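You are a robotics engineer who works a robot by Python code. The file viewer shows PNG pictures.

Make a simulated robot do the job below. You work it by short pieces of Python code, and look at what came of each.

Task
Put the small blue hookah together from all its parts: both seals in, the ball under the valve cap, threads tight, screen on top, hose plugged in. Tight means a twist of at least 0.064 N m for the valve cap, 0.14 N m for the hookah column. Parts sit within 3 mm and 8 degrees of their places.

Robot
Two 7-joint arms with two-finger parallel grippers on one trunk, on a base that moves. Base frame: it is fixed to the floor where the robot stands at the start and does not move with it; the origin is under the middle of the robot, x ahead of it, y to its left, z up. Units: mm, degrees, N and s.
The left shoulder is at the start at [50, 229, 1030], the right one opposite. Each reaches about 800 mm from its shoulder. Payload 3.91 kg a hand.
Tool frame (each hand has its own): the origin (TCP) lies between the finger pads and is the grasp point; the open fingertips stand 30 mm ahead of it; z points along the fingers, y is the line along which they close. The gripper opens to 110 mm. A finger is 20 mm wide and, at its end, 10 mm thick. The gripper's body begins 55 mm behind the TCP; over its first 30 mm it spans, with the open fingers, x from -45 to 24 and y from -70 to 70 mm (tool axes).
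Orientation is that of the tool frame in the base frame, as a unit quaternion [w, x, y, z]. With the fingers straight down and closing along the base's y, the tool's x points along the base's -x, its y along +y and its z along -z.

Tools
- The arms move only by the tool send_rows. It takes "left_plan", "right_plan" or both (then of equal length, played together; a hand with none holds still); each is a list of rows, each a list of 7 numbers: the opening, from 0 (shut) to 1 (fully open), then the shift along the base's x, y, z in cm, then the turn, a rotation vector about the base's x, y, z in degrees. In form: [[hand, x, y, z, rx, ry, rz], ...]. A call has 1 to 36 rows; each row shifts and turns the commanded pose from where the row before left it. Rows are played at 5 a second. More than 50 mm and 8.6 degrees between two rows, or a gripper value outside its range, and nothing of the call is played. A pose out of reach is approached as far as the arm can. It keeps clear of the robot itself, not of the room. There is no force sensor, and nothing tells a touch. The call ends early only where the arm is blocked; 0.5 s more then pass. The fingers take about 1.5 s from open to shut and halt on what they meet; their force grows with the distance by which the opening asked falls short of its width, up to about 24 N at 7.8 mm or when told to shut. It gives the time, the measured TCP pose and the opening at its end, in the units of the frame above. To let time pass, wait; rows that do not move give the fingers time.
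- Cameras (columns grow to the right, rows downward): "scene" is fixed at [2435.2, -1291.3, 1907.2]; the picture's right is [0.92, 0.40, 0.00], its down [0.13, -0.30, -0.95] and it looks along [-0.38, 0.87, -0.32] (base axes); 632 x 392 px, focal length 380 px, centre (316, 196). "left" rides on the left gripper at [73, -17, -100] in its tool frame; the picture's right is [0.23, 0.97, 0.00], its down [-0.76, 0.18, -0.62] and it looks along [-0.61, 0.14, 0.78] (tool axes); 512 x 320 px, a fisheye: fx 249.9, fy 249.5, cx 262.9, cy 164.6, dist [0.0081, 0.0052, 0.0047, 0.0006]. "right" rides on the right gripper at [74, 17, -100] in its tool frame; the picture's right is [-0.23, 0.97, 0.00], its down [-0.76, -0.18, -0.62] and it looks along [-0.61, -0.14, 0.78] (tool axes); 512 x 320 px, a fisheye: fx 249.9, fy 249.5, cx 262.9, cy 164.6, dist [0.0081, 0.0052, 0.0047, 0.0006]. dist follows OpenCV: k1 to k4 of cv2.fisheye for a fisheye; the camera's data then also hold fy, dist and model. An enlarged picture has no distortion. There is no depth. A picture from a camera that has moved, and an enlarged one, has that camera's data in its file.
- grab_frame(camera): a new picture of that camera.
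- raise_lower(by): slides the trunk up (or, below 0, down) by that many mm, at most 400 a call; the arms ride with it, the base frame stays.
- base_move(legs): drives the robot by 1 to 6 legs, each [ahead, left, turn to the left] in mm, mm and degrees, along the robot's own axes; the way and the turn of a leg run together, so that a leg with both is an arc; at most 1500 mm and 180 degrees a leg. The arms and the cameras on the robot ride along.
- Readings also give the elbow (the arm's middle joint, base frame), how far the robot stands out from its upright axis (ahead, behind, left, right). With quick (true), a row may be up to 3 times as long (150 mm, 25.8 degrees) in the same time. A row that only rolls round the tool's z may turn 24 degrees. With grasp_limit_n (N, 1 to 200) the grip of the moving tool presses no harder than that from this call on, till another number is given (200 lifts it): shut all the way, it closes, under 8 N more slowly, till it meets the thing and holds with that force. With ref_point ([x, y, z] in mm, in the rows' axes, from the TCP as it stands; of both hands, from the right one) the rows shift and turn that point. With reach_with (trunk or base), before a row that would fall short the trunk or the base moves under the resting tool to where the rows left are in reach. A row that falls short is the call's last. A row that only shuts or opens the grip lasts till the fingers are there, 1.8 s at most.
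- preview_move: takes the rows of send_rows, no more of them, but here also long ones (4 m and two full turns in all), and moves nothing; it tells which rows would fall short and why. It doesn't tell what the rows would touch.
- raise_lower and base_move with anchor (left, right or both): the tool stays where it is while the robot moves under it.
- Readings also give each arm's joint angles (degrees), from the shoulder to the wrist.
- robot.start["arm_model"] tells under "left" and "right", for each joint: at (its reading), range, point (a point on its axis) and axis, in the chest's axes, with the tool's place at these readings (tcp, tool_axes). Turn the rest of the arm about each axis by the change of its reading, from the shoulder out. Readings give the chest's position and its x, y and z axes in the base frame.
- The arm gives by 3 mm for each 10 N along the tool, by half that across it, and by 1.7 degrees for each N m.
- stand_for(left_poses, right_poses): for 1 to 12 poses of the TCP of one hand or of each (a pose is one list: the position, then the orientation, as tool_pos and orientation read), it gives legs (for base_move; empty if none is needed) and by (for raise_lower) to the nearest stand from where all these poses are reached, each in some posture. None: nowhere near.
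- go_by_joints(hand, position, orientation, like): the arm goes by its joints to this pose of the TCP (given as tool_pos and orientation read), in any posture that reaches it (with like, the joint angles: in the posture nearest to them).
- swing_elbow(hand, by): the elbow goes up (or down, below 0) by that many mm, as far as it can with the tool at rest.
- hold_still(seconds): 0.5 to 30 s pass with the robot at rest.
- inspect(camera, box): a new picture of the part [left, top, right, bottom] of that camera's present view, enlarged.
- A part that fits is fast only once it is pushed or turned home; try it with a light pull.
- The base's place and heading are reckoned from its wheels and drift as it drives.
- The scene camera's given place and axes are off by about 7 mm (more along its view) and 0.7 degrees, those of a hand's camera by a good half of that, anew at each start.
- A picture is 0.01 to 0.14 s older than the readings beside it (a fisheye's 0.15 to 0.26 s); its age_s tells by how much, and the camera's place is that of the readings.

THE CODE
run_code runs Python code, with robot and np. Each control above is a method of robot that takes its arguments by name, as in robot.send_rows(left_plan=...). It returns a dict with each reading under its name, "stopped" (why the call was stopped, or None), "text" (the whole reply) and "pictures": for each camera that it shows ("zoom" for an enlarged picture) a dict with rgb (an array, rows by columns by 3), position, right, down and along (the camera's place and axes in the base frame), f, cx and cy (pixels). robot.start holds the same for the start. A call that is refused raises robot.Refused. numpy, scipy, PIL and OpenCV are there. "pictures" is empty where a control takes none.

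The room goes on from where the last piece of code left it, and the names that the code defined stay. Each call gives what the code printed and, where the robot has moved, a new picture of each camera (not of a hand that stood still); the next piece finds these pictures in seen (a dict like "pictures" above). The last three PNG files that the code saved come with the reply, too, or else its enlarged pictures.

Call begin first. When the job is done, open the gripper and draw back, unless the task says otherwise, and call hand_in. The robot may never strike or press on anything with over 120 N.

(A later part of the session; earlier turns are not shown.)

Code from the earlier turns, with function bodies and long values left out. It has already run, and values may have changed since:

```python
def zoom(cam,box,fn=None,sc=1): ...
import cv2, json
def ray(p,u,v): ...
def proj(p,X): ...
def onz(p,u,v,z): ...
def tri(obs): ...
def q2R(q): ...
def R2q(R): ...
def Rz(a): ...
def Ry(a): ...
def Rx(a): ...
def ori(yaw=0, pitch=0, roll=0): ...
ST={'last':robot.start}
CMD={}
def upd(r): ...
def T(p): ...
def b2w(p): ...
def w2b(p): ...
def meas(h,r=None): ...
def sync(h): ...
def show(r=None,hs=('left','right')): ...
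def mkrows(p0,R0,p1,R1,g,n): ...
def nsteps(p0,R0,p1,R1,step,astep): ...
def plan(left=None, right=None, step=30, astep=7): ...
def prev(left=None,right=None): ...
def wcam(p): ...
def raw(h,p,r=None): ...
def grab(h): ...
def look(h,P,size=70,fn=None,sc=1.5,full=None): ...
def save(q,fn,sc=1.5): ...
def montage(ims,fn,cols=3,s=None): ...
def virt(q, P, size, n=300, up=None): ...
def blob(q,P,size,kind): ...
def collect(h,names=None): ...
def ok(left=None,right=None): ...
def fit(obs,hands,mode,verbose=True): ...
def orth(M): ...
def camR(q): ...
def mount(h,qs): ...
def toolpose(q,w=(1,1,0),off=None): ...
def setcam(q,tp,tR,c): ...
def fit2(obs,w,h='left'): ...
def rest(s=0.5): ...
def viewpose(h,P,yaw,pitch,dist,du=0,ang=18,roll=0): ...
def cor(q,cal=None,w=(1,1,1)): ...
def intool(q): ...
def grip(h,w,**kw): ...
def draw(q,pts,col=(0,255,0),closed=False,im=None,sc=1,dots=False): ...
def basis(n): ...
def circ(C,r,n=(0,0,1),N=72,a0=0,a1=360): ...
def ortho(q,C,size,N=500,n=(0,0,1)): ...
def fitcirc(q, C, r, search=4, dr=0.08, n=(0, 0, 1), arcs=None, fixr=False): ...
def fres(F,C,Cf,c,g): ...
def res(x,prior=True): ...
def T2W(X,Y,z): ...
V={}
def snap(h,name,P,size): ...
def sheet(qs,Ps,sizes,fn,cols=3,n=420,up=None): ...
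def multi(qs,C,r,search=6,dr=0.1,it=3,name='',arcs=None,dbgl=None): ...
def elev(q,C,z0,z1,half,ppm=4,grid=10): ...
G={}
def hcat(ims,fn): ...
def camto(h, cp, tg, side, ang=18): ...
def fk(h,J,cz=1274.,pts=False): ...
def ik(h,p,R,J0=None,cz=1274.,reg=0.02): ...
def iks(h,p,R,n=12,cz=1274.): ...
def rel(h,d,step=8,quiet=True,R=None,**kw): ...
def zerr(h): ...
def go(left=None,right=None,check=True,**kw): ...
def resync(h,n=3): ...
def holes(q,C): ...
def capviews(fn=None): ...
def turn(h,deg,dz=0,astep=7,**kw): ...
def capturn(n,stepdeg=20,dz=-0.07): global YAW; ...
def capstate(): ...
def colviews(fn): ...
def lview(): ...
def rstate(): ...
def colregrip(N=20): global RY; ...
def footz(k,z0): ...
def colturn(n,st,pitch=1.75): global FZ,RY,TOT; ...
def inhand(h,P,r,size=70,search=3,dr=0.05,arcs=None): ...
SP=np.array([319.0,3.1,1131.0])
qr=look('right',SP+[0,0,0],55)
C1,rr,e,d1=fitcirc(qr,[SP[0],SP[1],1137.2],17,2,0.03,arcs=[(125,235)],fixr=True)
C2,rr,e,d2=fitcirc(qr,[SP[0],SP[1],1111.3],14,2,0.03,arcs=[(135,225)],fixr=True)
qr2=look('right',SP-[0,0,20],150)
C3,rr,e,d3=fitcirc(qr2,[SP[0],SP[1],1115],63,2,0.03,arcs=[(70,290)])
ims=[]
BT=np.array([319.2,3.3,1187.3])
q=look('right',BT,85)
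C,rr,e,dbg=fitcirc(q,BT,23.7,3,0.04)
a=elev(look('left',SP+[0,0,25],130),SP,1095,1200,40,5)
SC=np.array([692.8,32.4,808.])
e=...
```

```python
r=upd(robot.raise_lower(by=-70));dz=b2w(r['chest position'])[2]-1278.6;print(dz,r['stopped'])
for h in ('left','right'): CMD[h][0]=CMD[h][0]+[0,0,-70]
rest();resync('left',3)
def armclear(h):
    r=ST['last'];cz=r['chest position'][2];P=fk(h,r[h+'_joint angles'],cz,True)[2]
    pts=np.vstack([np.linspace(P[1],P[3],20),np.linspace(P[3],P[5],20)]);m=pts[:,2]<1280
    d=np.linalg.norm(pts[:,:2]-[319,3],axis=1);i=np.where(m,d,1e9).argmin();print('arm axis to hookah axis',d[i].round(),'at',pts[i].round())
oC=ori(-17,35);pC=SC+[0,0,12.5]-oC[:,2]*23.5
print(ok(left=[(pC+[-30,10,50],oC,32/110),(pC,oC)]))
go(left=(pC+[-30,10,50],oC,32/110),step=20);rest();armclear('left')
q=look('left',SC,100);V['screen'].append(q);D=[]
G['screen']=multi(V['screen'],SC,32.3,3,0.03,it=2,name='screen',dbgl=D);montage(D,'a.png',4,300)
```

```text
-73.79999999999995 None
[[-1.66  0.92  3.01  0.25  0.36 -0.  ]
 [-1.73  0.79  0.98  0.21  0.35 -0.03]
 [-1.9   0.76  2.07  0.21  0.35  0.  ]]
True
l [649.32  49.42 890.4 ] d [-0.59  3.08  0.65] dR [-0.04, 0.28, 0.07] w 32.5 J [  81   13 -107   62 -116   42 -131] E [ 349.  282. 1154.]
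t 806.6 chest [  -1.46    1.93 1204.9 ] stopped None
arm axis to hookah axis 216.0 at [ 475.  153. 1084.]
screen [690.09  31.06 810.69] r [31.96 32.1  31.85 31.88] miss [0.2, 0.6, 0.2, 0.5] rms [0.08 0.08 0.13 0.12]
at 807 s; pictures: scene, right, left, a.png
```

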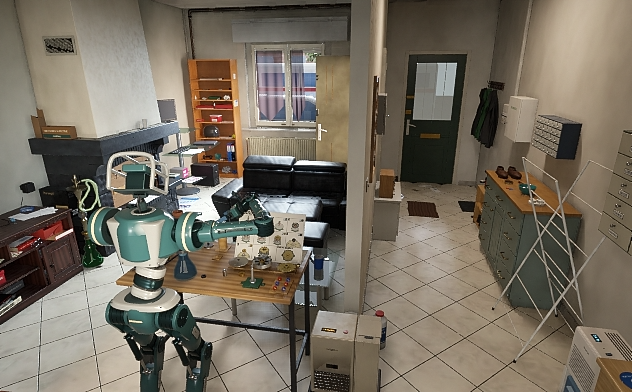

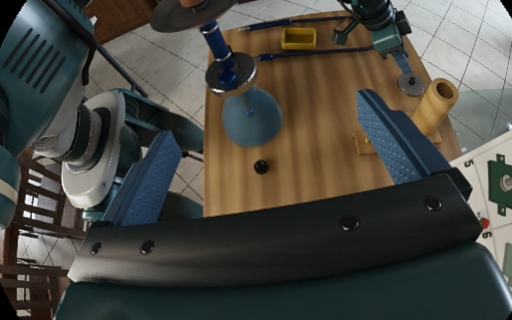

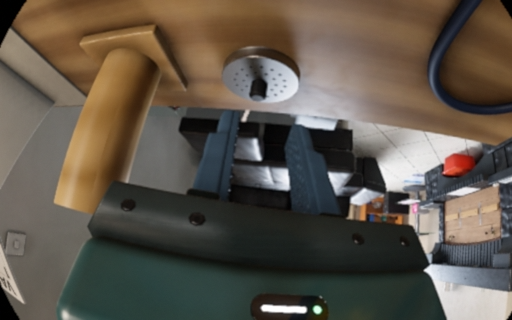

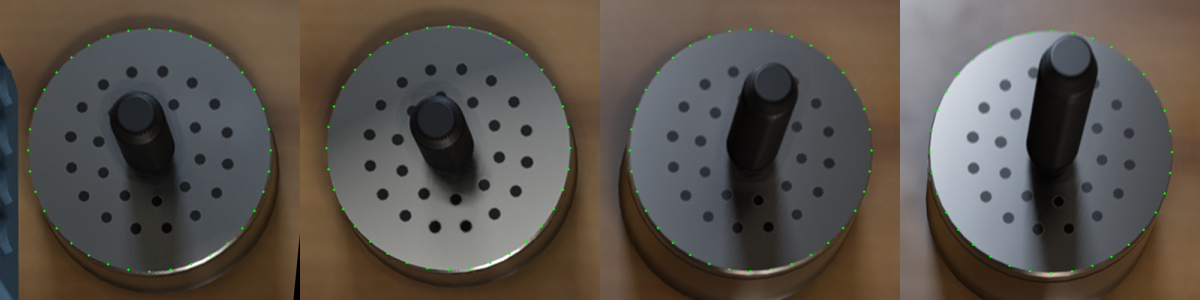

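```python
SC=np.array([690.2,31.1,810.4]);pC=np.array([SC[0],SC[1],822.8])-oC[:,2]*23.5
off=np.array([0.5,-2.0,0])
go(left=[(pC+off+[-3,1,22],None),(pC+off+[0,0,2],None)],step=8);rest();armclear('left')
q=look('left',SC+[0,0,5],90);C,rr,e,dbg=fitcirc(q,SC,32,3,0.03,arcs=[(70,260)]);tip=q['TP']+q['TR'][:,2]*23.5;print(C,rr,e,tip,zerr('left'))
qr=look('right',SC+[0,0,10],100)
hcat([q['rgb'],dbg,virt(qr,SC+[0,0,10],90,500)['rgb']],'a.png')
```

```text
l [677.99  34.51 843.6 ] d [ 0.18  1.47 -0.45] dR [-0.08, 0.13, 0.07] w 32.5 J [  74    2 -105   39 -109   36 -145] E [ 346.  223. 1117.]
t 809.1 chest [  -1.56    1.96 1204.9 ] stopped None
arm axis to hookah axis 196.0 at [ 431.  164. 1070.]
[690.79  30.89 810.4 ] 32.149960593697315 0.07902707317062302 [690.48  29.7  824.49] [-0.3   0.92 -0.49]
at 810 s; pictures: scene, left, a.png
```

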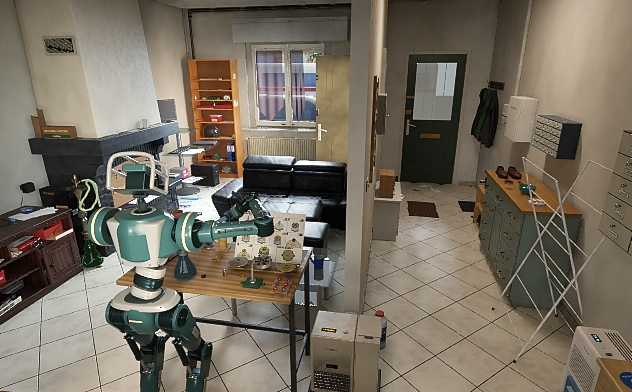

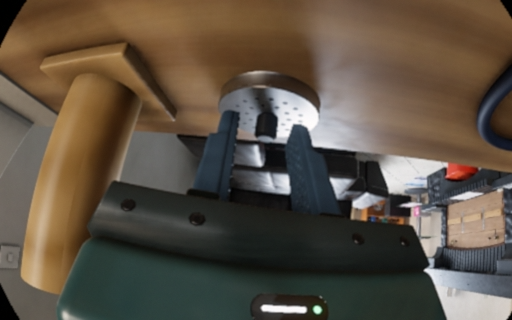

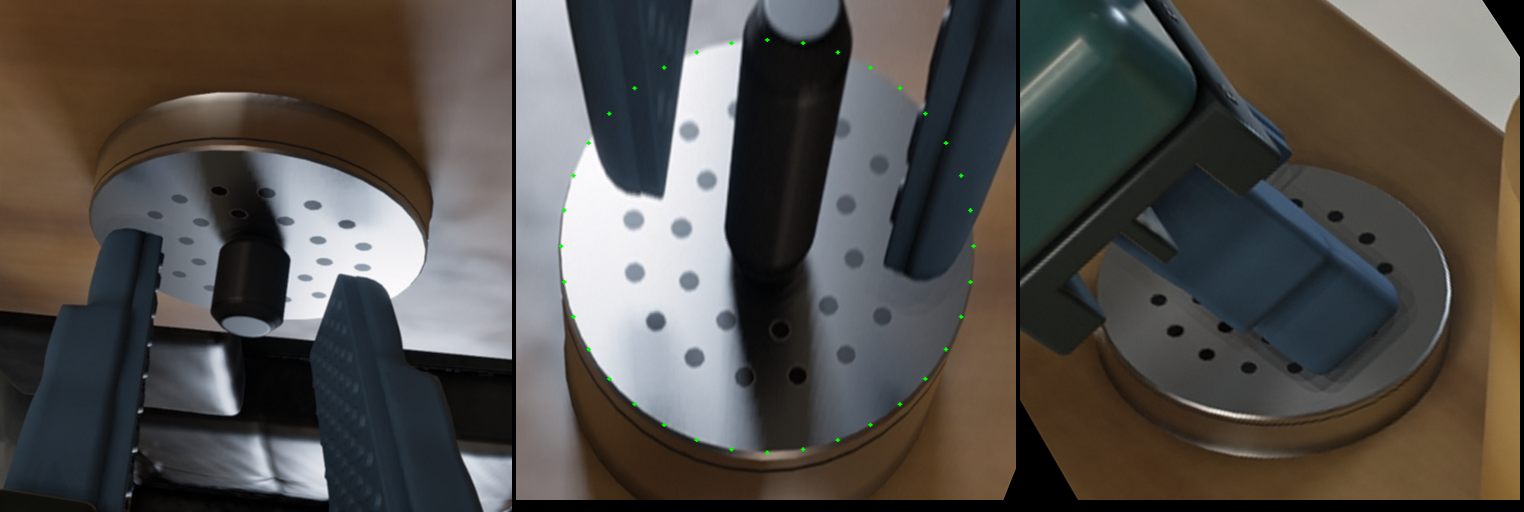

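```python
rel('left',[0.2,1.2,-2.0],3);rest();print(grip('left',0,grasp_limit_n=20));rest()
rel('left',[0,0,25],6);rest()
q=look('left',SC+[0,0,30],90);C,rr,e,dbg=fitcirc(q,SC+[0,0,25],32,3,0.03,arcs=[(70,260)]);SCT=q['TR'].T@(C-q['TP']);print(C,rr,e,SCT,ST['last']['left_grip_width']);save(q,'a.png',1)
go(left=[([620,70,930],None),([520,150,1000],None)],step=20);rest()
r=upd(robot.raise_lower(by=72));print(b2w(r['chest position']),r['stopped'])
for h in ('left','right'): CMD[h][0]=CMD[h][0]+[0,0,72]
rest();resync('left',3);resync('right',3)
for yaw in (-17,-35,-50,-65):
    o=ori(yaw,35);p=BT+[0,0,25]-o@SCT
    print(yaw,p,ok(left=[([470,140,1260],ori(-25,35)),(p+[0,0,10],o),(p-[0,0,25],o)]),ik('left',p,o)[0].round())
```

```text
12.9
[691.05  30.82 835.4 ] 32.00752806141863 0.10243563571803631 [ 7.37  0.06 33.78] 12.9
l [ 520.41  149.96 1002.7 ] d [ 0.41 -0.04  2.7 ] dR [-0.05, -0.14, 0.02] w 12.9 J [  97   46 -107  112 -122   56 -118] E [ 278.  442. 1225.]
t 817.0 chest [  -1.53    2.05 1204.9 ] stopped None
[  -0.49   -0.29 1278.6 ] None
[[ 0.03  1.17  1.3  -0.09 -0.1   0.08]
 [-1.21  0.77  1.27 -0.03 -0.13  0.05]
 [ 0.74  0.32  1.74 -0.11 -0.09  0.1 ]]
[[ 0.31 -1.54 -0.6  -0.17 -0.11 -0.44]
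 [ 0.43 -1.66 -0.42 -0.22 -0.1  -0.44]
 [ 0.9  -2.04 -1.38 -0.23 -0.14 -0.45]]
-17 [ 306.42    7.14 1244.2 ] True [129.  21. -89. 134. -89.  80. -81.]
-35 [ 308.24   10.9  1244.2 ] True [ 123.   30.  -87.  137.  -90.   73. -102.]
-50 [ 310.58   13.48 1244.2 ] True [ 118.   36.  -85.  136.  -88.   67. -123.]
-65 [ 313.5    15.36 1244.2 ] True [ 110.   40.  -80.  134.  -82.   66. -145.]
at 826 s; pictures: scene, right, left, a.png
```

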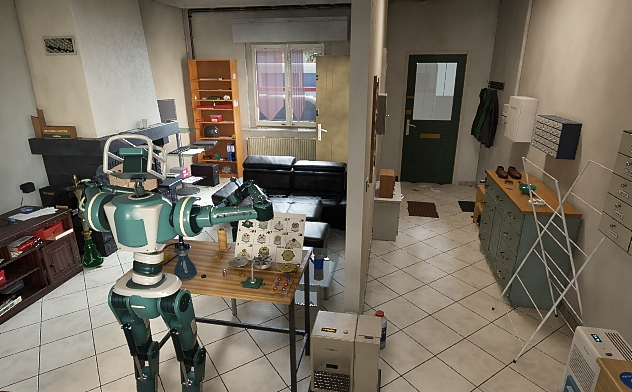

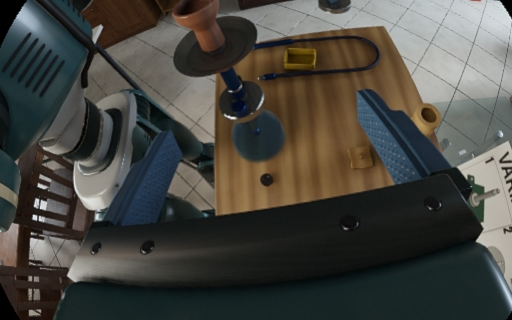

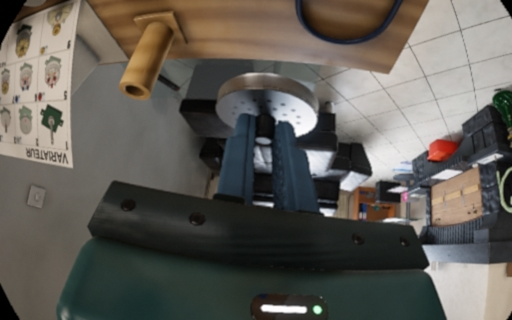

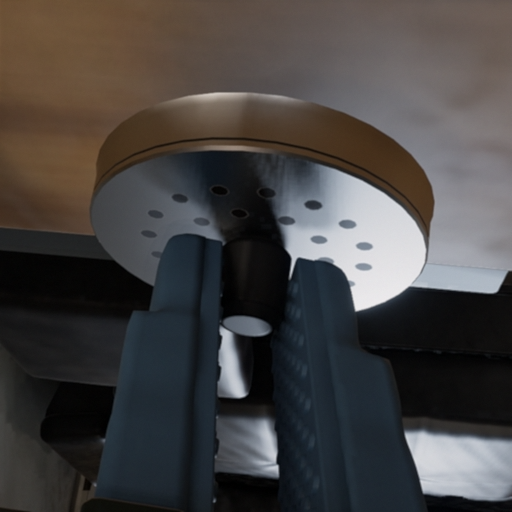

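```python
p,o=camto('right',[345,-265,1195],[319,3,1190],(0.5,0,1),12);OBSV=(p,o)
go(right=[(p+[30,-30,20],o),(p,o)],astep=7)
BT=np.array([318.9,3.3,1187.3]);oS=ori(-30,35);pS=BT+[0,0,18]-oS@SCT
go(left=[([470,140,1265],ori(-25,35)),(pS+[0,0,20],oS)],step=20);rel('left',[0,0,-20],6);rest(1)
qr=look('right',BT+[0,0,8],100);ql=look('left',BT+[0,0,5],95)
C1,rr,e,d1=fitcirc(ql,BT+[0,0,18],32,3,0.03,arcs=[(60,240)]);print(C1,rr,e,ql['TP']+ql['TR']@SCT)
im=draw(ql,circ(BT-[0,0,4],29),closed=True);im=draw(ql,circ(BT-[0,0,13],29),closed=True,im=im)
hcat([elev(qr,BT,1160,1230,42,8),im],'a.png')
```

```text
r [ 298.34 -161.83 1158.1 ] d [-0.78 -1.41 -0.24] dR [-0.08, -0.15, 0.06] w 110.1 J [  84   83 -116  126   14   54 -104] E [ 100. -534. 1265.]
t 828.2 chest [  -0.71   -0.33 1278.5 ] stopped None
l [ 307.67    9.25 1257.  ] d [ 0.35 -0.67 -0.2 ] dR [0.17, 0.06, -0.15] w 12.9 J [127  28 -88 135 -87  74 -98] E [ 273.  358. 1448.]
t 832.8 chest [  -1.22   -0.3  1275.3 ] stopped None
[ 317.71    3.6  1205.3 ] 32.38385080171326 0.26110804346875294 [ 319.15    3.   1205.78]
at 835 s; pictures: scene, right, left, a.png
```

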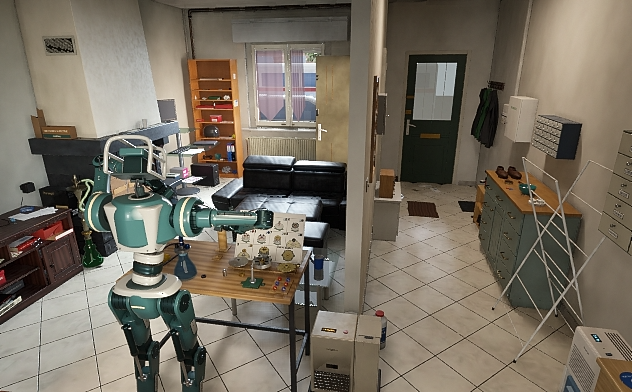

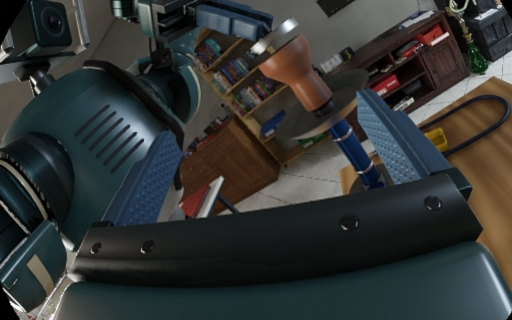

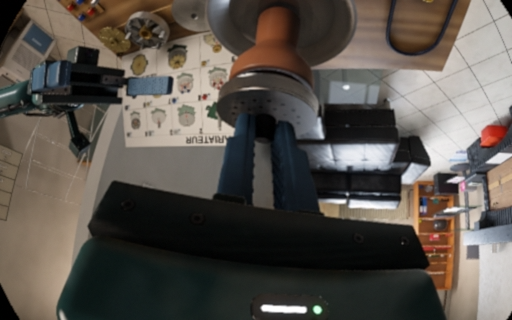

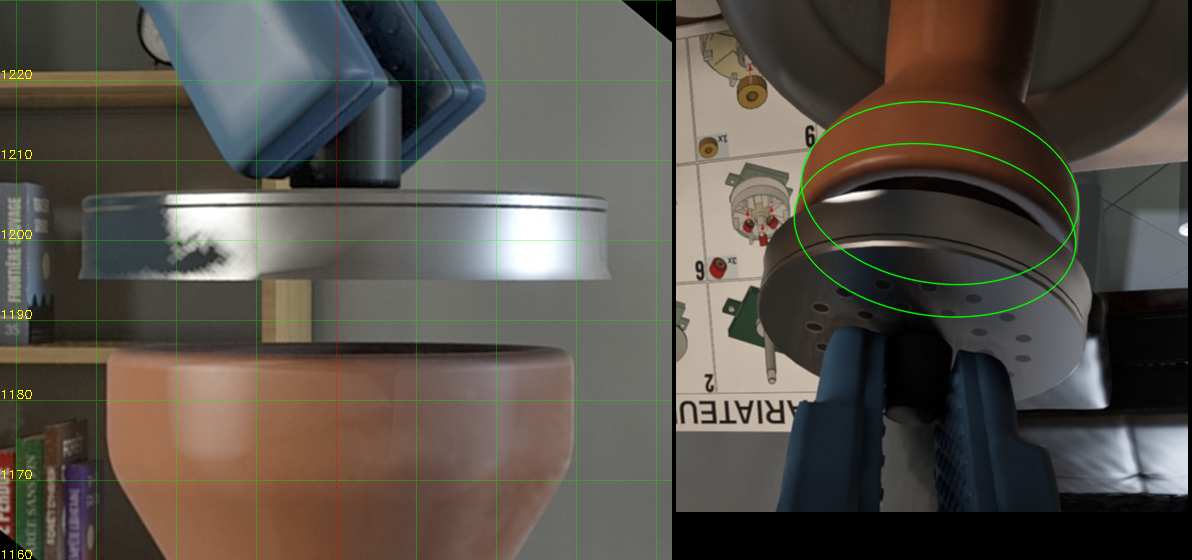

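```python
rel('left',[-0.6,0.3,-5],3);ims=[]
for d in (-7,-4,-2.5):
    rel('left',[0,0,d],3);rest();print(CMD['left'][0],zerr('left'),ST['last']['left_grip_width']);ims.append(elev(look('right',BT+[0,0,3],100),BT,1160,1215,40,6))
hcat(ims,'a.png')
```

```text
[ 306.72   10.21 1225.2 ] [0.96 0.37 1.27] 12.9
[ 306.72   10.21 1221.2 ] [ 0.58 -0.5   0.27] 12.9
[ 306.72   10.21 1218.7 ] [ 0.87 -0.18  3.14] 12.9
at 840 s; pictures: scene, left, a.png
```

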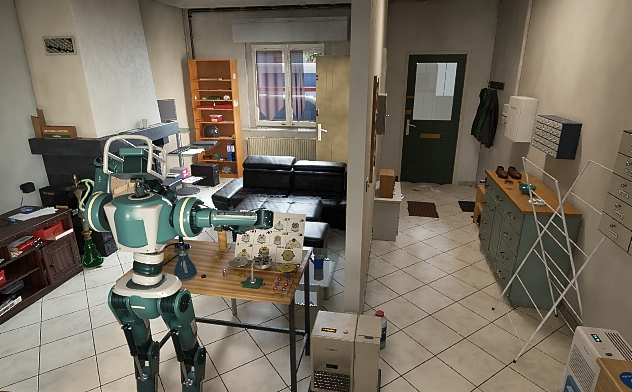

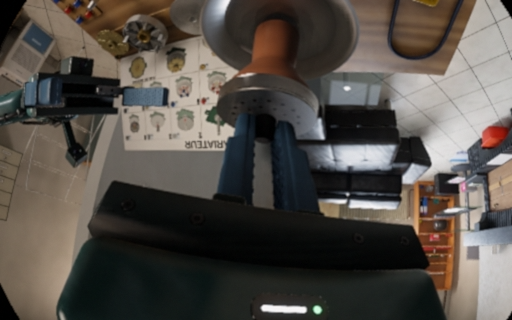

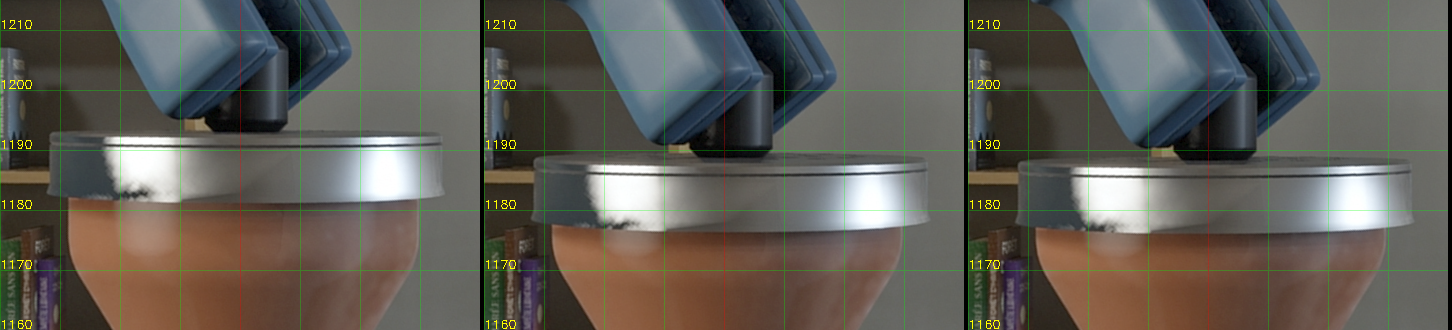

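```python
rel('left',[0,0,2.3],2);grip('left',32);rest()
rel('left',[0,0,25],8);go(left=[([330,120,1265],ori(-25,25))],quiet=True);rest()
a=elev(look('right',BT+[0,0,3],100),BT,1160,1215,40,8);save(a,'a.png',1)
go(left=[([400,230,1180],ori(0,10)),([430,260,1100],ori(0,0),1.0)],grasp_limit_n=200);rest()
def plan_view(h,C,size,z=805,N=900,fn=None,grid=50):
    f=grab(h);u,v=proj(f,[C[0],C[1],z])[0]
    r=robot.inspect(camera=h,box=[int(max(0,u-130)),0,int(min(512,u+130)),200]);q=cor(raw(h,r['pictures']['zoom']))
    O=ortho(q,[C[0],C[1],z],size,N);O0=ortho(f,[C[0],C[1],z],size,N);m=O.sum(2)==0;m=cv2.dilate(m.astype(np.uint8),np.ones((5,5)))>0;O[m]=O0[m];ov=O.copy();px=size/N
    for x in range(-1000,1500,grid):
        i=int(round((N-1)/2-(x-C[0])/px));j=int(round((N-1)/2-(x-C[1])/px))
        if 0<=i<N: cv2.line(ov,(0,i),(N,i),(0,255,0),1);[cv2.putText(o,str(x),(2,i-2),0,0.45,(255,255,0),1) for o in (O,ov)]
        if 0<=j<N: cv2.line(ov,(j,0),(j,N),(0,255,0),1);[cv2.putText(o,str(x),(j+2,N-4),0,0.45,(255,255,0),1) for o in (O,ov)]
    O=cv2.addWeighted(O,0.75,ov,0.25,0)
    if fn: save(O,fn,1)
    return O
go(left=([400,260,1130],ori(0,-5)),quiet=True);rest()
PV0=plan_view('left',[510,215],540,fn='b.png')
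```

```text
l [ 429.4   258.41 1101.7 ] d [-0.6  -1.59  1.7 ] dR [0.16, -0.02, -0.06] w 109.9 J [ 106   57 -107  110  -83   84 -129] E [ 232.  479. 1322.]
t 847.9 chest [  -0.71   -0.33 1278.4 ] stopped None
at 850 s; pictures: scene, left, a.png, b.png
```

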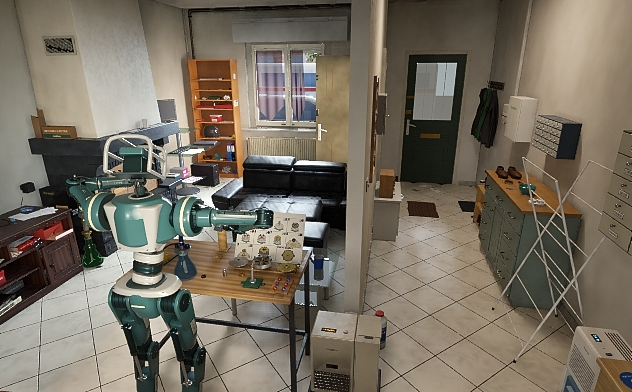

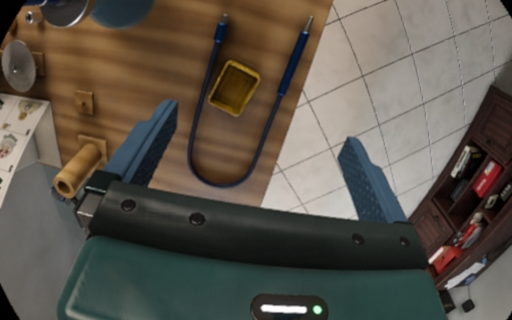

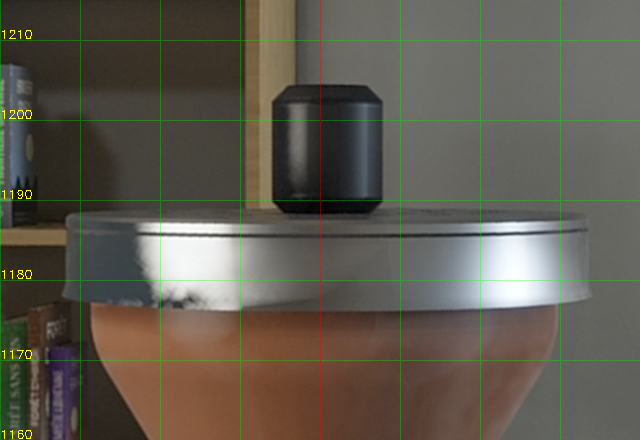

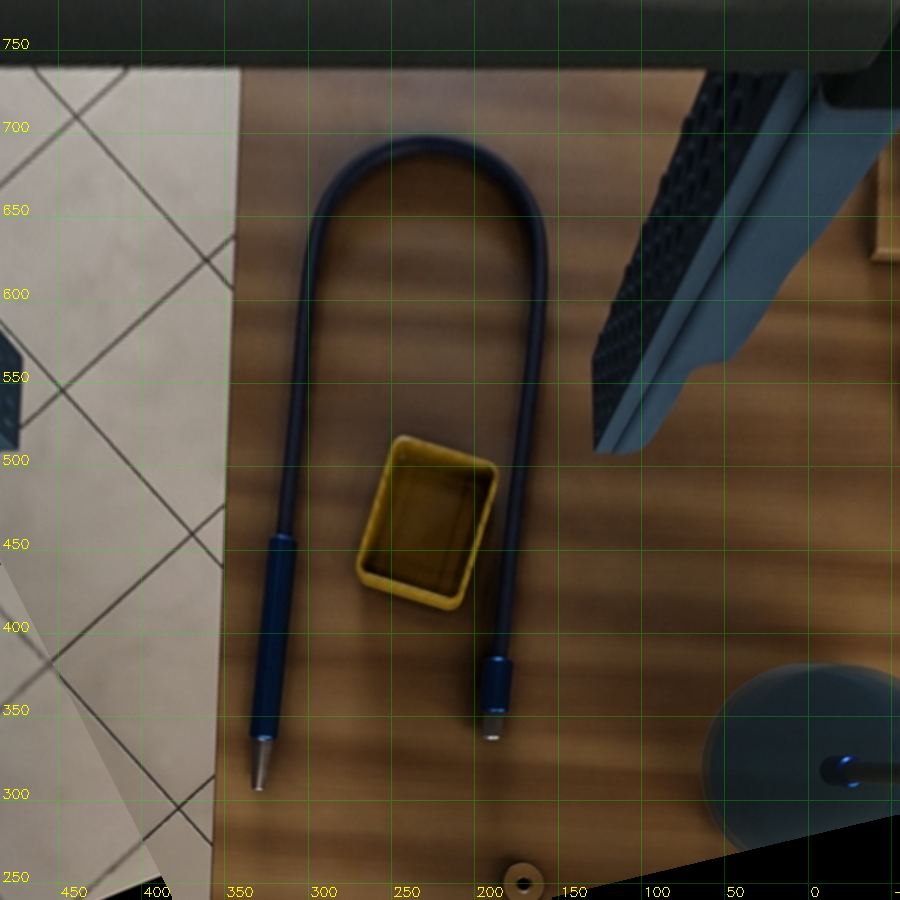

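```python
SK=np.array([318.3,34.0,995.4])
oP=ori(115,-90);pP=SK+[0,0,16]-oP[:,2]*21.5
print(pP,oP.round(2));iks('left',pP,oP,6)
for az in (-25,-35):
  for side in [(0,0,-1),(0,-1,-1),(0,-1,0),(0,1,-1),(0,1,0)]:
    cp=SK+[235*np.cos(np.radians(az)),235*np.sin(np.radians(az)),20]
    p,o=camto('right',cp,SK+[0,0,10],side,22);print(az,side,'tcp',p.round(),'wrist',(p-190*o[:,2]).round());iks('right',p,o,6)
```

```text
[ 309.21   53.49 1011.4 ] [[ 0.   -0.91  0.42]
 [-0.   -0.42 -0.91]
 [ 1.    0.   -0.  ]]
   [-13.  43. -33. 125. -56.  19. -98.] elbow [  15.  434. 1043.]
   [  39.   60.  -95.  125. -113.  -25.  -27.] elbow [ 157.  488. 1140.]
   [  49.   59. -107.  125.   73.   30.  149.] elbow [ 180.  485. 1155.]
-25 (0, 0, -1) tcp [ 432.   -1. 1038.] wrist [ 589.  -74. 1116.]
   [  81.    4. -110.   43.  -24.  104.   60.] elbow [ 356. -234. 1218.]
-25 (0, -1, -1) tcp [ 439.   11. 1020.] wrist [ 616.  -19. 1080.]
-25 (0, -1, 0) tcp [439.   8. 995.] wrist [ 628.   -2. 1004.]
-25 (0, 1, -1) tcp [ 423.  -22. 1042.] wrist [ 560. -139. 1101.]
   [ 76.  20. -99.  61. -25.  90.  25.] elbow [ 338. -317. 1198.]
-25 (0, 1, 0) tcp [ 414.  -41. 1026.] wrist [ 544. -180. 1032.]
   [ 67.  24. -96.  58. -15.  93. -26.] elbow [ 318. -334. 1157.]
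   [ 54.  22. -70.  58. -35.  98. -15.] elbow [ 293. -328. 1107.]
   [  85.   14. -139.   58. -159.  -94.  134.] elbow [ 351. -293. 1234.]
-35 (0, 0, -1) tcp [ 425.  -20. 1038.] wrist [ 566. -120. 1116.]
   [  79.   17. -103.   59.  -28.   92.   68.] elbow [ 346. -300. 1213.]
-35 (0, -1, -1) tcp [ 433.  -10. 1021.] wrist [ 601.  -73. 1084.]
   [  81.   -6. -135.   27.   -3.  114.   88.] elbow [ 351. -185. 1211.]
-35 (0, -1, 0) tcp [433. -12. 995.] wrist [ 617.  -55. 1005.]
-35 (0, 1, -1) tcp [ 412.  -38. 1042.] wrist [ 528. -175. 1104.]
   [ 71.  30. -91.  74. -31.  80.  35.] elbow [ 312. -369. 1183.]
-35 (0, 1, 0) tcp [ 400.  -57. 1026.] wrist [ 503. -216. 1031.]
   [ 58.  34. -83.  73. -21.  82. -21.] elbow [ 278. -387. 1134.]
   [ 40.  27. -50.  73. -46.  92.  -6.] elbow [ 240. -358. 1065.]
   [  88.   24. -138.   73. -158.  -82.  130.] elbow [ 338. -343. 1248.]
at 850 s; pictures: none, as the robot has not moved
```

```python
az=-30;cp=SK+[275*np.cos(np.radians(az)),275*np.sin(np.radians(az)),25]
p,o=camto('right',cp,SK+[0,0,15],(0,1,-0.5),22);OBSV=(p,o);print(p,p-190*o[:,2])
o1=camto('right',[450,-260,1120],[330,-40,1100],(1,0,0))[1]
go(right=[([380,-190,1130],o1),(p+[10,-60,40],o),(p,o)],astep=7)
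PL=np.array([369,187,809.])
go(left=[([400,230,1000],ori(85,0)),([PL[0],PL[1],880],ori(175,0),40/110)],astep=8);rest()
q=look('left',PL-[8,0,0],85);V['plug'].append(q)
def gridortho(q,C,size,N=700,g=10):
    O=ortho(q,C,size,N);O=(255*(O/255.)**0.7).astype(np.uint8);ov=O.copy();px=size/N
    for x in range(-1000,1500,g):
        i=int(round((N-1)/2-(x-C[0])/px));j=int(round((N-1)/2-(x-C[1])/px))
        if 0<=i<N: cv2.line(ov,(0,i),(N,i),(0,255,0),1);[cv2.putText(o,str(x),(2,i-2),0,0.45,(255,255,0),1) for o in (O,ov)]
        if 0<=j<N: cv2.line(ov,(j,0),(j,N),(0,255,0),1);[cv2.putText(o,str(x),(j+2,N-4),0,0.45,(255,255,0),1) for o in (O,ov)]
    return cv2.addWeighted(O,0.75,ov,0.25,0)
hcat([gridortho(q,[362,188,808.5],70),gridortho(V['plug'][2],[362,188,808.5],70)],'a.png');print(q['position'],V['plug'][2]['position'])
```

```text
[ 447.59  -58.89 1043.72] [ 567.86 -200.16 1084.68]
r [ 446.7  -58.8 1045. ] d [-0.88  0.09  1.28] dR [0.28, -0.03, 0.09] w 110.1 J [  83   21 -121   57    0   90   -6] E [ 340. -325. 1238.]
t 853.9 chest [   0.39   -0.1  1284.4 ] stopped None
l [368.98 186.31 881.8 ] d [-0.02 -0.69  1.8 ] dR [0.03, 0.16, 0.06] w 40.0 J [  77   44 -114  109 -112   62   68] E [ 278.  432. 1220.]
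t 859.0 chest [  -0.56    0.25 1279.2 ] stopped None
[450.8  199.39 988.57] [ 352.47  271.35 1050.67]
at 859 s; pictures: scene, right, left, a.png
```

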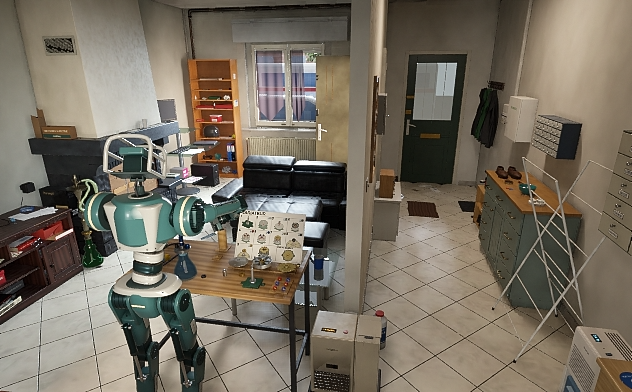

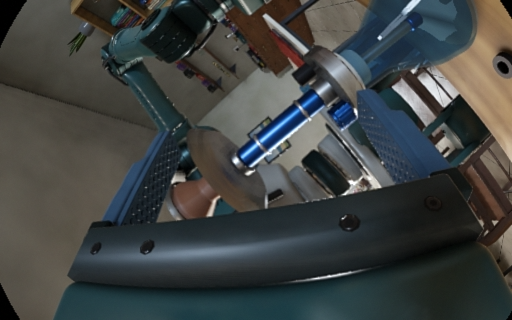

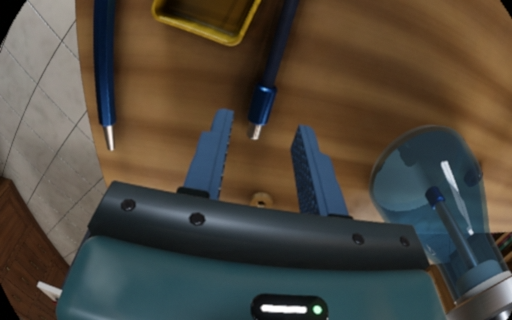

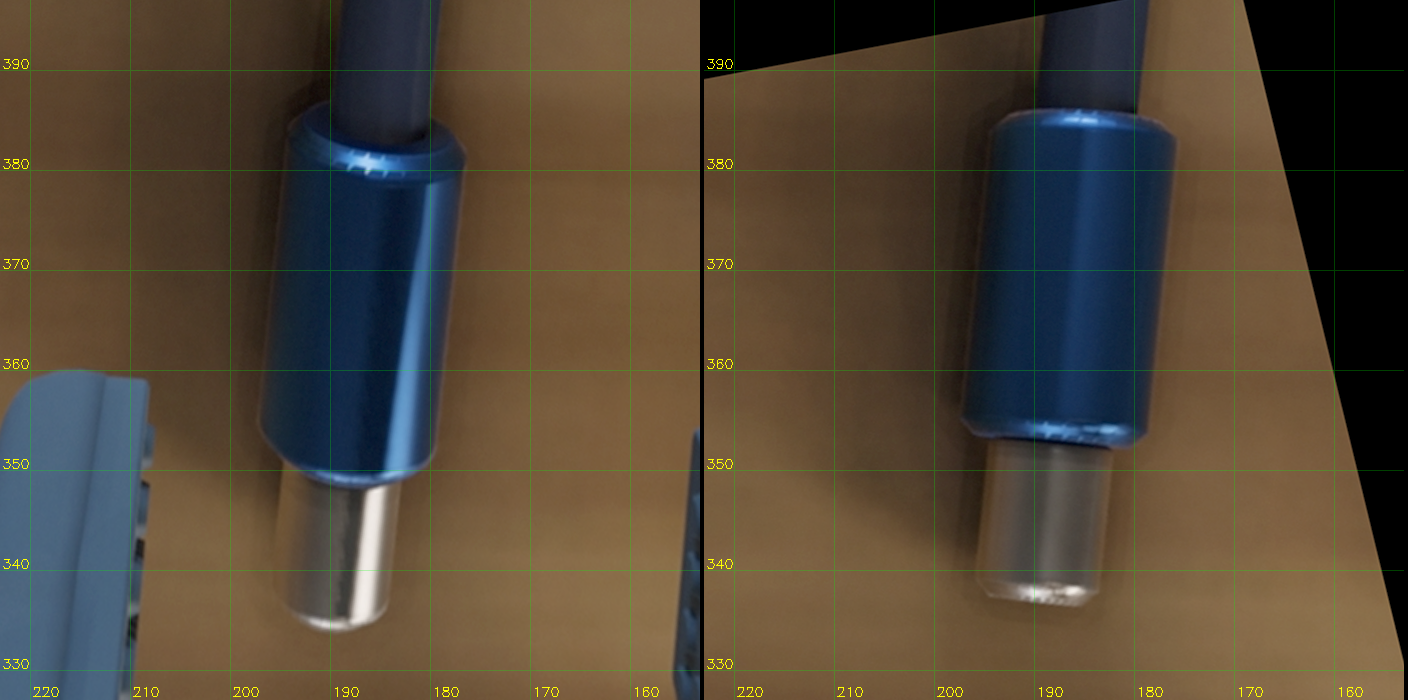

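```python
go(left=([369.8,187.1,829.8],ori(174.3,0)),step=10);rest()
q=look('left',PL-[8,0,0],85);print(q['TP'],zerr('left'));a=gridortho(q,[362,188,808.8],70,560)
d=np.array([369.8,186.7,830.7])-q['TP'];print(d)
if np.linalg.norm(d)>0.6: rel('left',d)
print(grip('left',0,grasp_limit_n=200));rest()
rel('left',[0,0,30],8);rest()
q=look('left',PL+[-8,0,30],85);print(q['TP'],ST['last']['left_grip_width']);b=gridortho(intool(q),[-6,0,21.8],70,560)
hcat([a,b],'a.png')
```

```text
l [370.75 183.99 831.9 ] d [ 0.95 -3.11  2.1 ] dR [0.03, 0.16, 0.18] w 40.0 J [  70   40 -115  102 -116   58   67] E [ 279.  413. 1191.]
t 860.9 chest [  -0.36    0.2  1279.1 ] stopped None
[370.93 185.71 831.61] [ 1.67 -1.99  2.72]
[-1.13  0.99 -0.91]
16.7
[368.66 187.19 859.48] 16.7
at 866 s; pictures: scene, left, a.png
```

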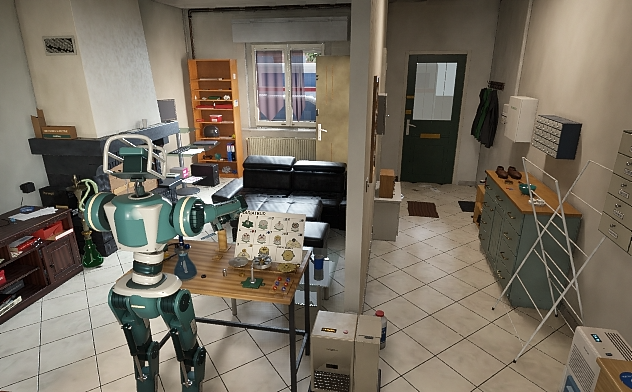

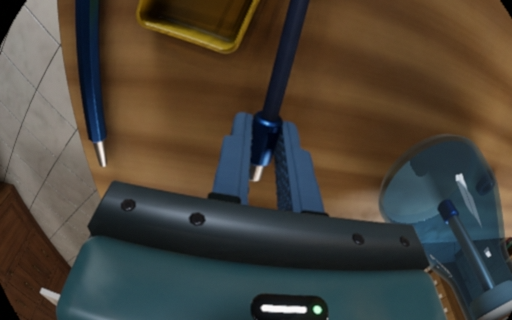

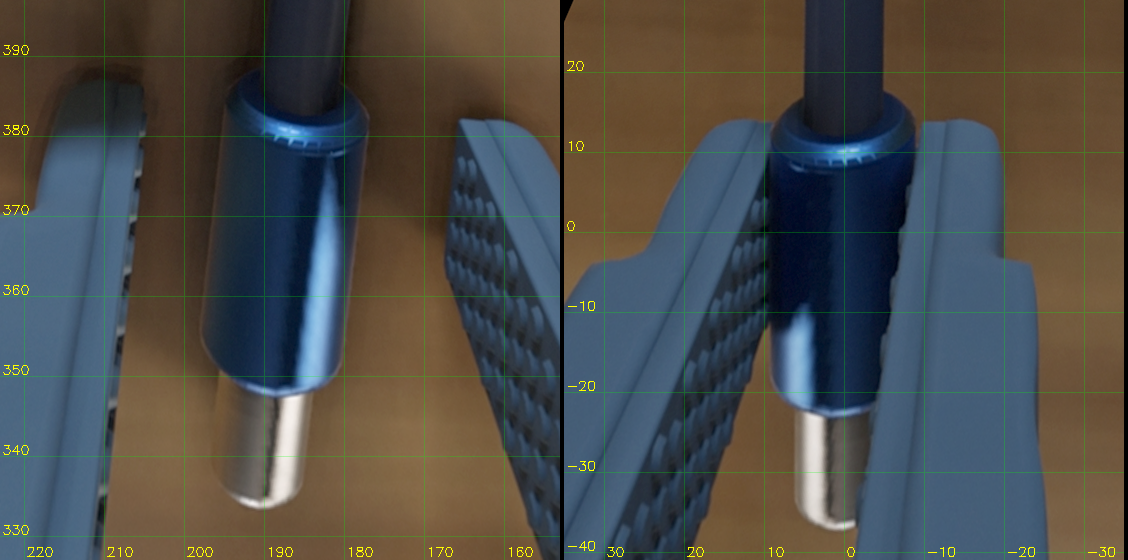

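```python
def GP(G,yaw,P):
    o=ori(yaw,-P);return (np.array(G,float)-o[:,2]*21.8,o)
st=[GP([380,180,900],165,25),GP([385,170,960],145,50),GP([380,150,1010],128,75),GP([360,120,1035],115,90),GP([SK[0],SK[1],1035],115,90),GP([SK[0],SK[1],1010],115,90)]
print(ok(left=st))
go(left=st[:2],step=12,astep=4);rest(1)
qr=look('right',[480,190,880],420);qs=look('scene',[480,200,900],520)
hcat([virt(qr,[480,190,880],420,600)['rgb'],cv2.resize(qs['rgb'],None,fx=1.5,fy=1.5)],'a.png')
```

```text
True
l [371.39 180.1  974.6 ] d [0.07 0.52 0.59] dR [-0.07, -0.28, -0.35] w 16.7 J [  19   69  -58  134 -165   37   45] E [  99.  513. 1160.]
t 869.1 chest [   0.77   -0.2  1278.3 ] stopped None
Traceback (most recent call last):
  File "code111", line 8, in <module>
    hcat([virt(qr,[480,190,880],420,600)['rgb'],cv2.resize(qs['rgb'],None,fx=1.5,fy=1.5)],'a.png')
          ~~~~^^^^^^^^^^^^^^^^^^^^^^^^^^
  File "code15", line 4, in virt
    P=np.array(P,float);a=P-q['position'];D=np.linalg.norm(a);a/=D
                            ~^^^^^^^^^^^^
TypeError: 'NoneType' object is not subscriptable
at 870 s; pictures: scene, left, 2160_zoom.png
```

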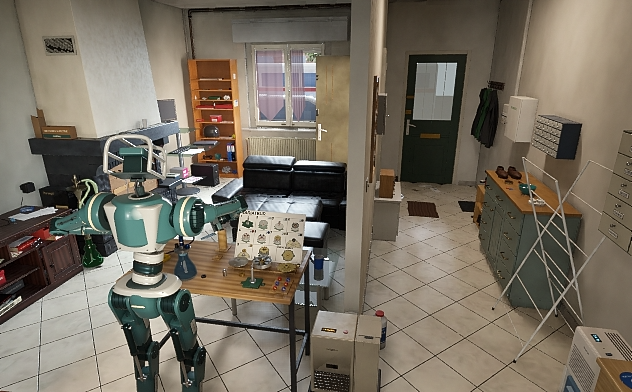

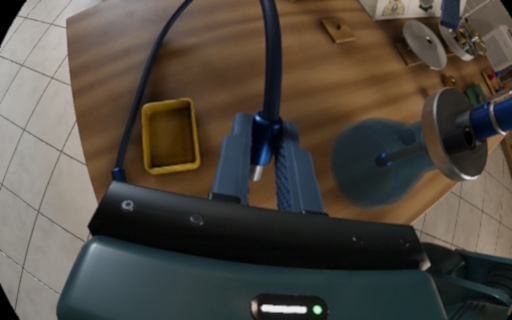

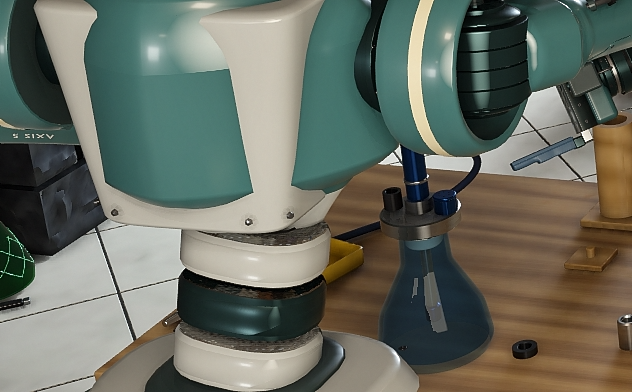

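```python
p,o=camto('right',[540,-230,1170],[480,200,930],(1,0,0),20);OVW=(p,o);print(p,p-190*o[:,2])
go(right=[(OBSV[0]+[20,-40,40],None),(p,o)],astep=7);rest()
def overview(fn='a.png'):
    f=grab('right');u,v=proj(f,[480,200,930])[0]
    r=robot.inspect(camera='right',box=[int(max(0,u-140)),0,int(min(512,u+140)),205]);q=cor(raw('right',r['pictures']['zoom']))
    a=virt(q,[480,200,930],560,800)['rgb'];b=virt(f,[480,200,930],560,800)['rgb'];m=cv2.dilate((a.sum(2)==0).astype(np.uint8),np.ones((5,5)))>0;a[m]=b[m]
    if fn: save(a,fn,1)
    return a
overview();
```

```text
[ 495.15 -125.94 1130.69] [ 452.24 -287.56 1220.9 ]
r [ 495.92 -127.73 1131.9 ] d [ 0.77 -1.79  1.21] dR [0.23, -0.24, 0.17] w 110.1 J [ 108   54 -125  103  -14   29    0] E [ 238. -469. 1327.]
t 872.5 chest [  -0.43    0.32 1277.8 ] stopped None
at 873 s; pictures: scene, right, a.png
```

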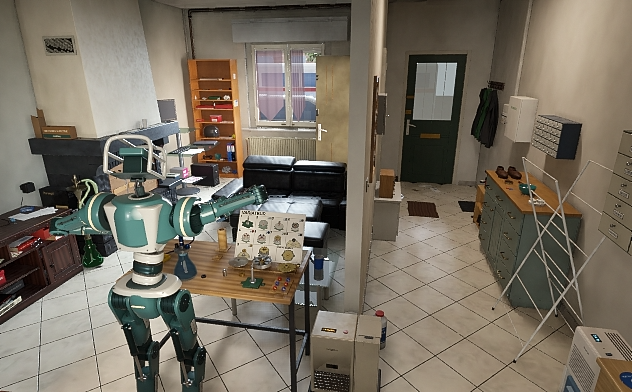

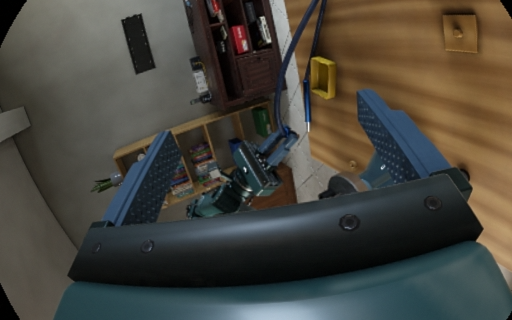

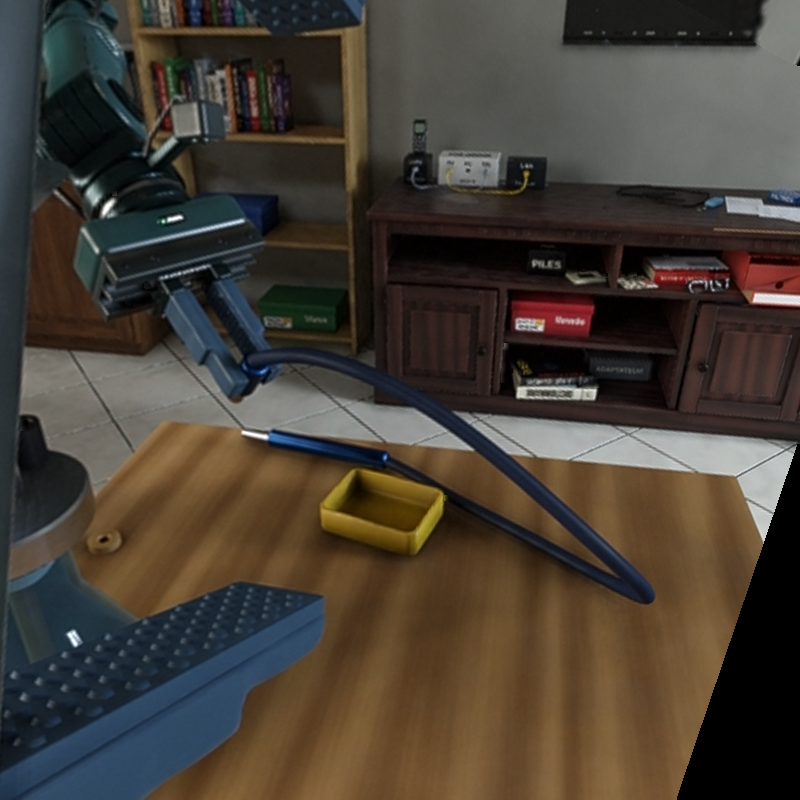

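```python
go(left=[GP([390,160,1010],134,72)],step=8,astep=3);rest(1)
a=overview(None)
go(left=[GP([380,140,1035],125,88)],step=8,astep=3);rest(1)
b=overview(None);hcat([a,b],'a.png')
```

```text
l [ 376.46  175.37 1017.  ] d [0.86 0.45 0.26] dR [0.1, -0.4, -0.13] w 16.7 J [  -7   69  -32  130 -165    6   34] E [  54.  516. 1156.]
t 875.4 chest [  -0.31    0.39 1276.6 ] stopped None
l [ 368.37  156.6  1035.6 ] d [ 0.87 -1.24 -0.16] dR [0.09, -0.26, -0.21] w 16.7 J [   2   69  -45  123 -152  -18   18] E [  67.  513. 1157.]
t 878.4 chest [   0.58   -0.15 1278.5 ] stopped None
at 880 s; pictures: scene, left, a.png
```

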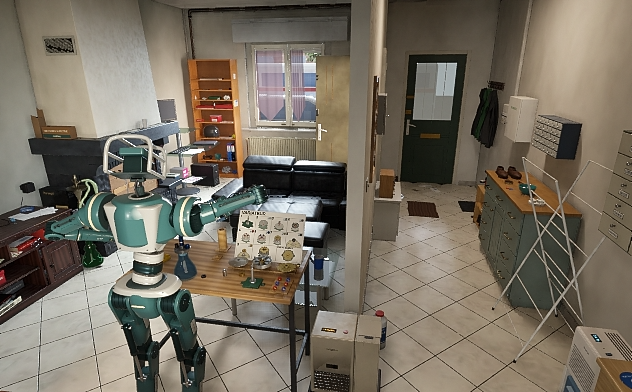

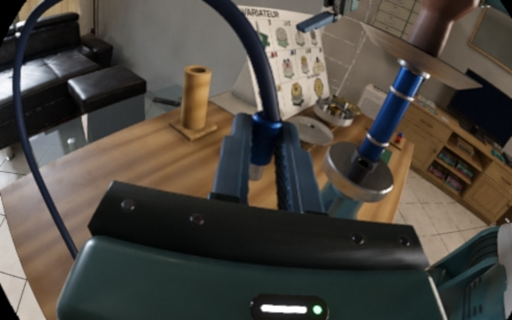

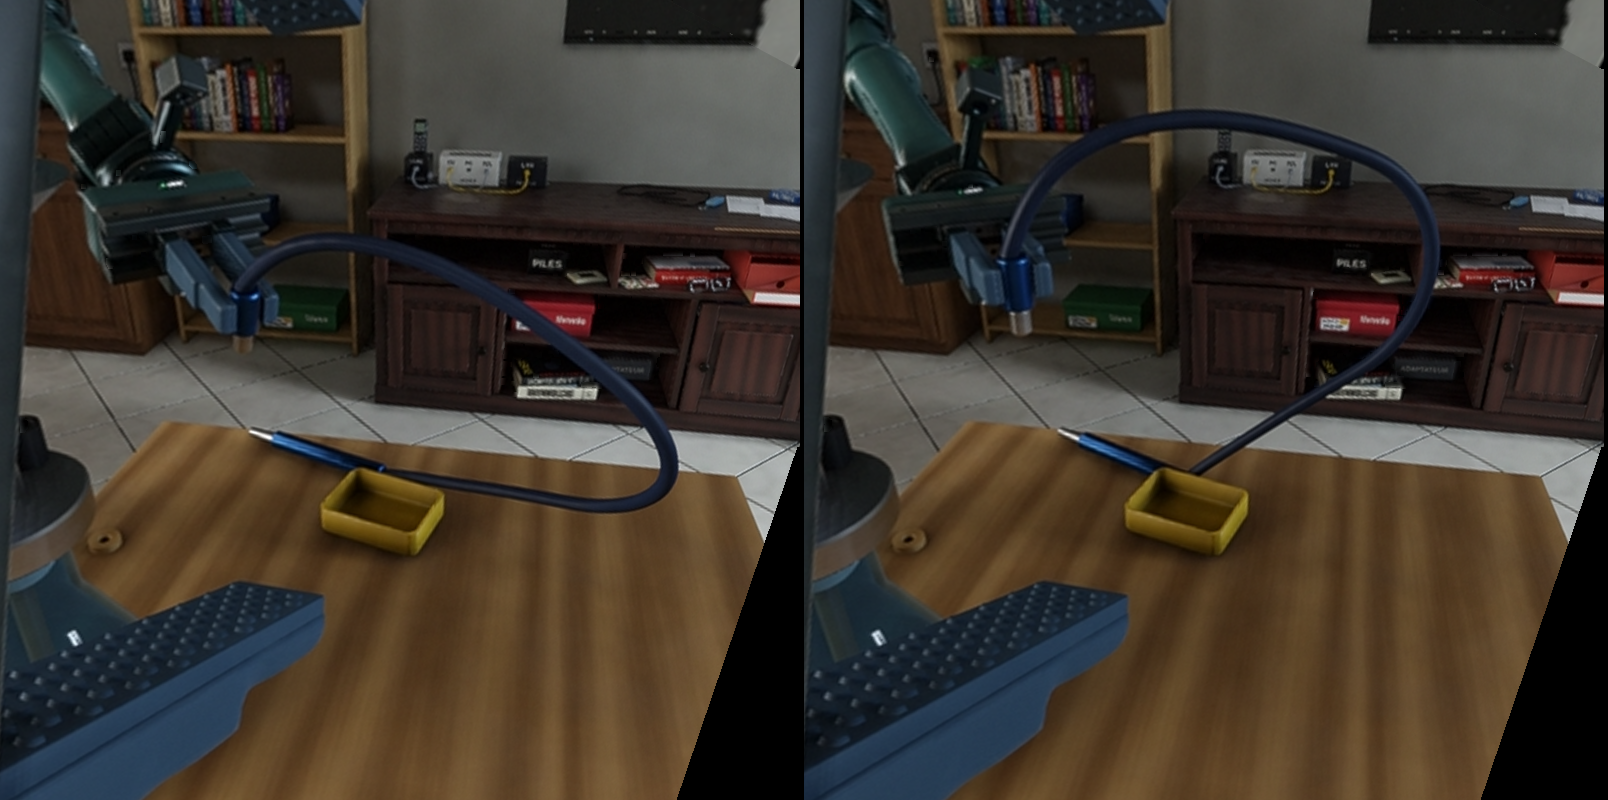

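```python
def boxview(N=500):
    q=look('right',[430,270,810],300);return gridortho(q,[430,260,808],300,N,50)
b0=boxview()
go(left=[GP([345,95,1035],121,90)],step=6,astep=2);rest(1)
a=overview(None);hcat([a,np.vstack([b0,boxview()])],'a.png')
```

```text
l [ 333.46  111.86 1036.2 ] d [-0.31 -1.83  1.2 ] dR [0.1, -0.15, 0.02] w 16.7 J [   6   66  -53  127 -145  -17    5] E [  74.  507. 1138.]
t 882.3 chest [  -0.69    1.32 1277.2 ] stopped None
at 884 s; pictures: scene, left, a.png
```

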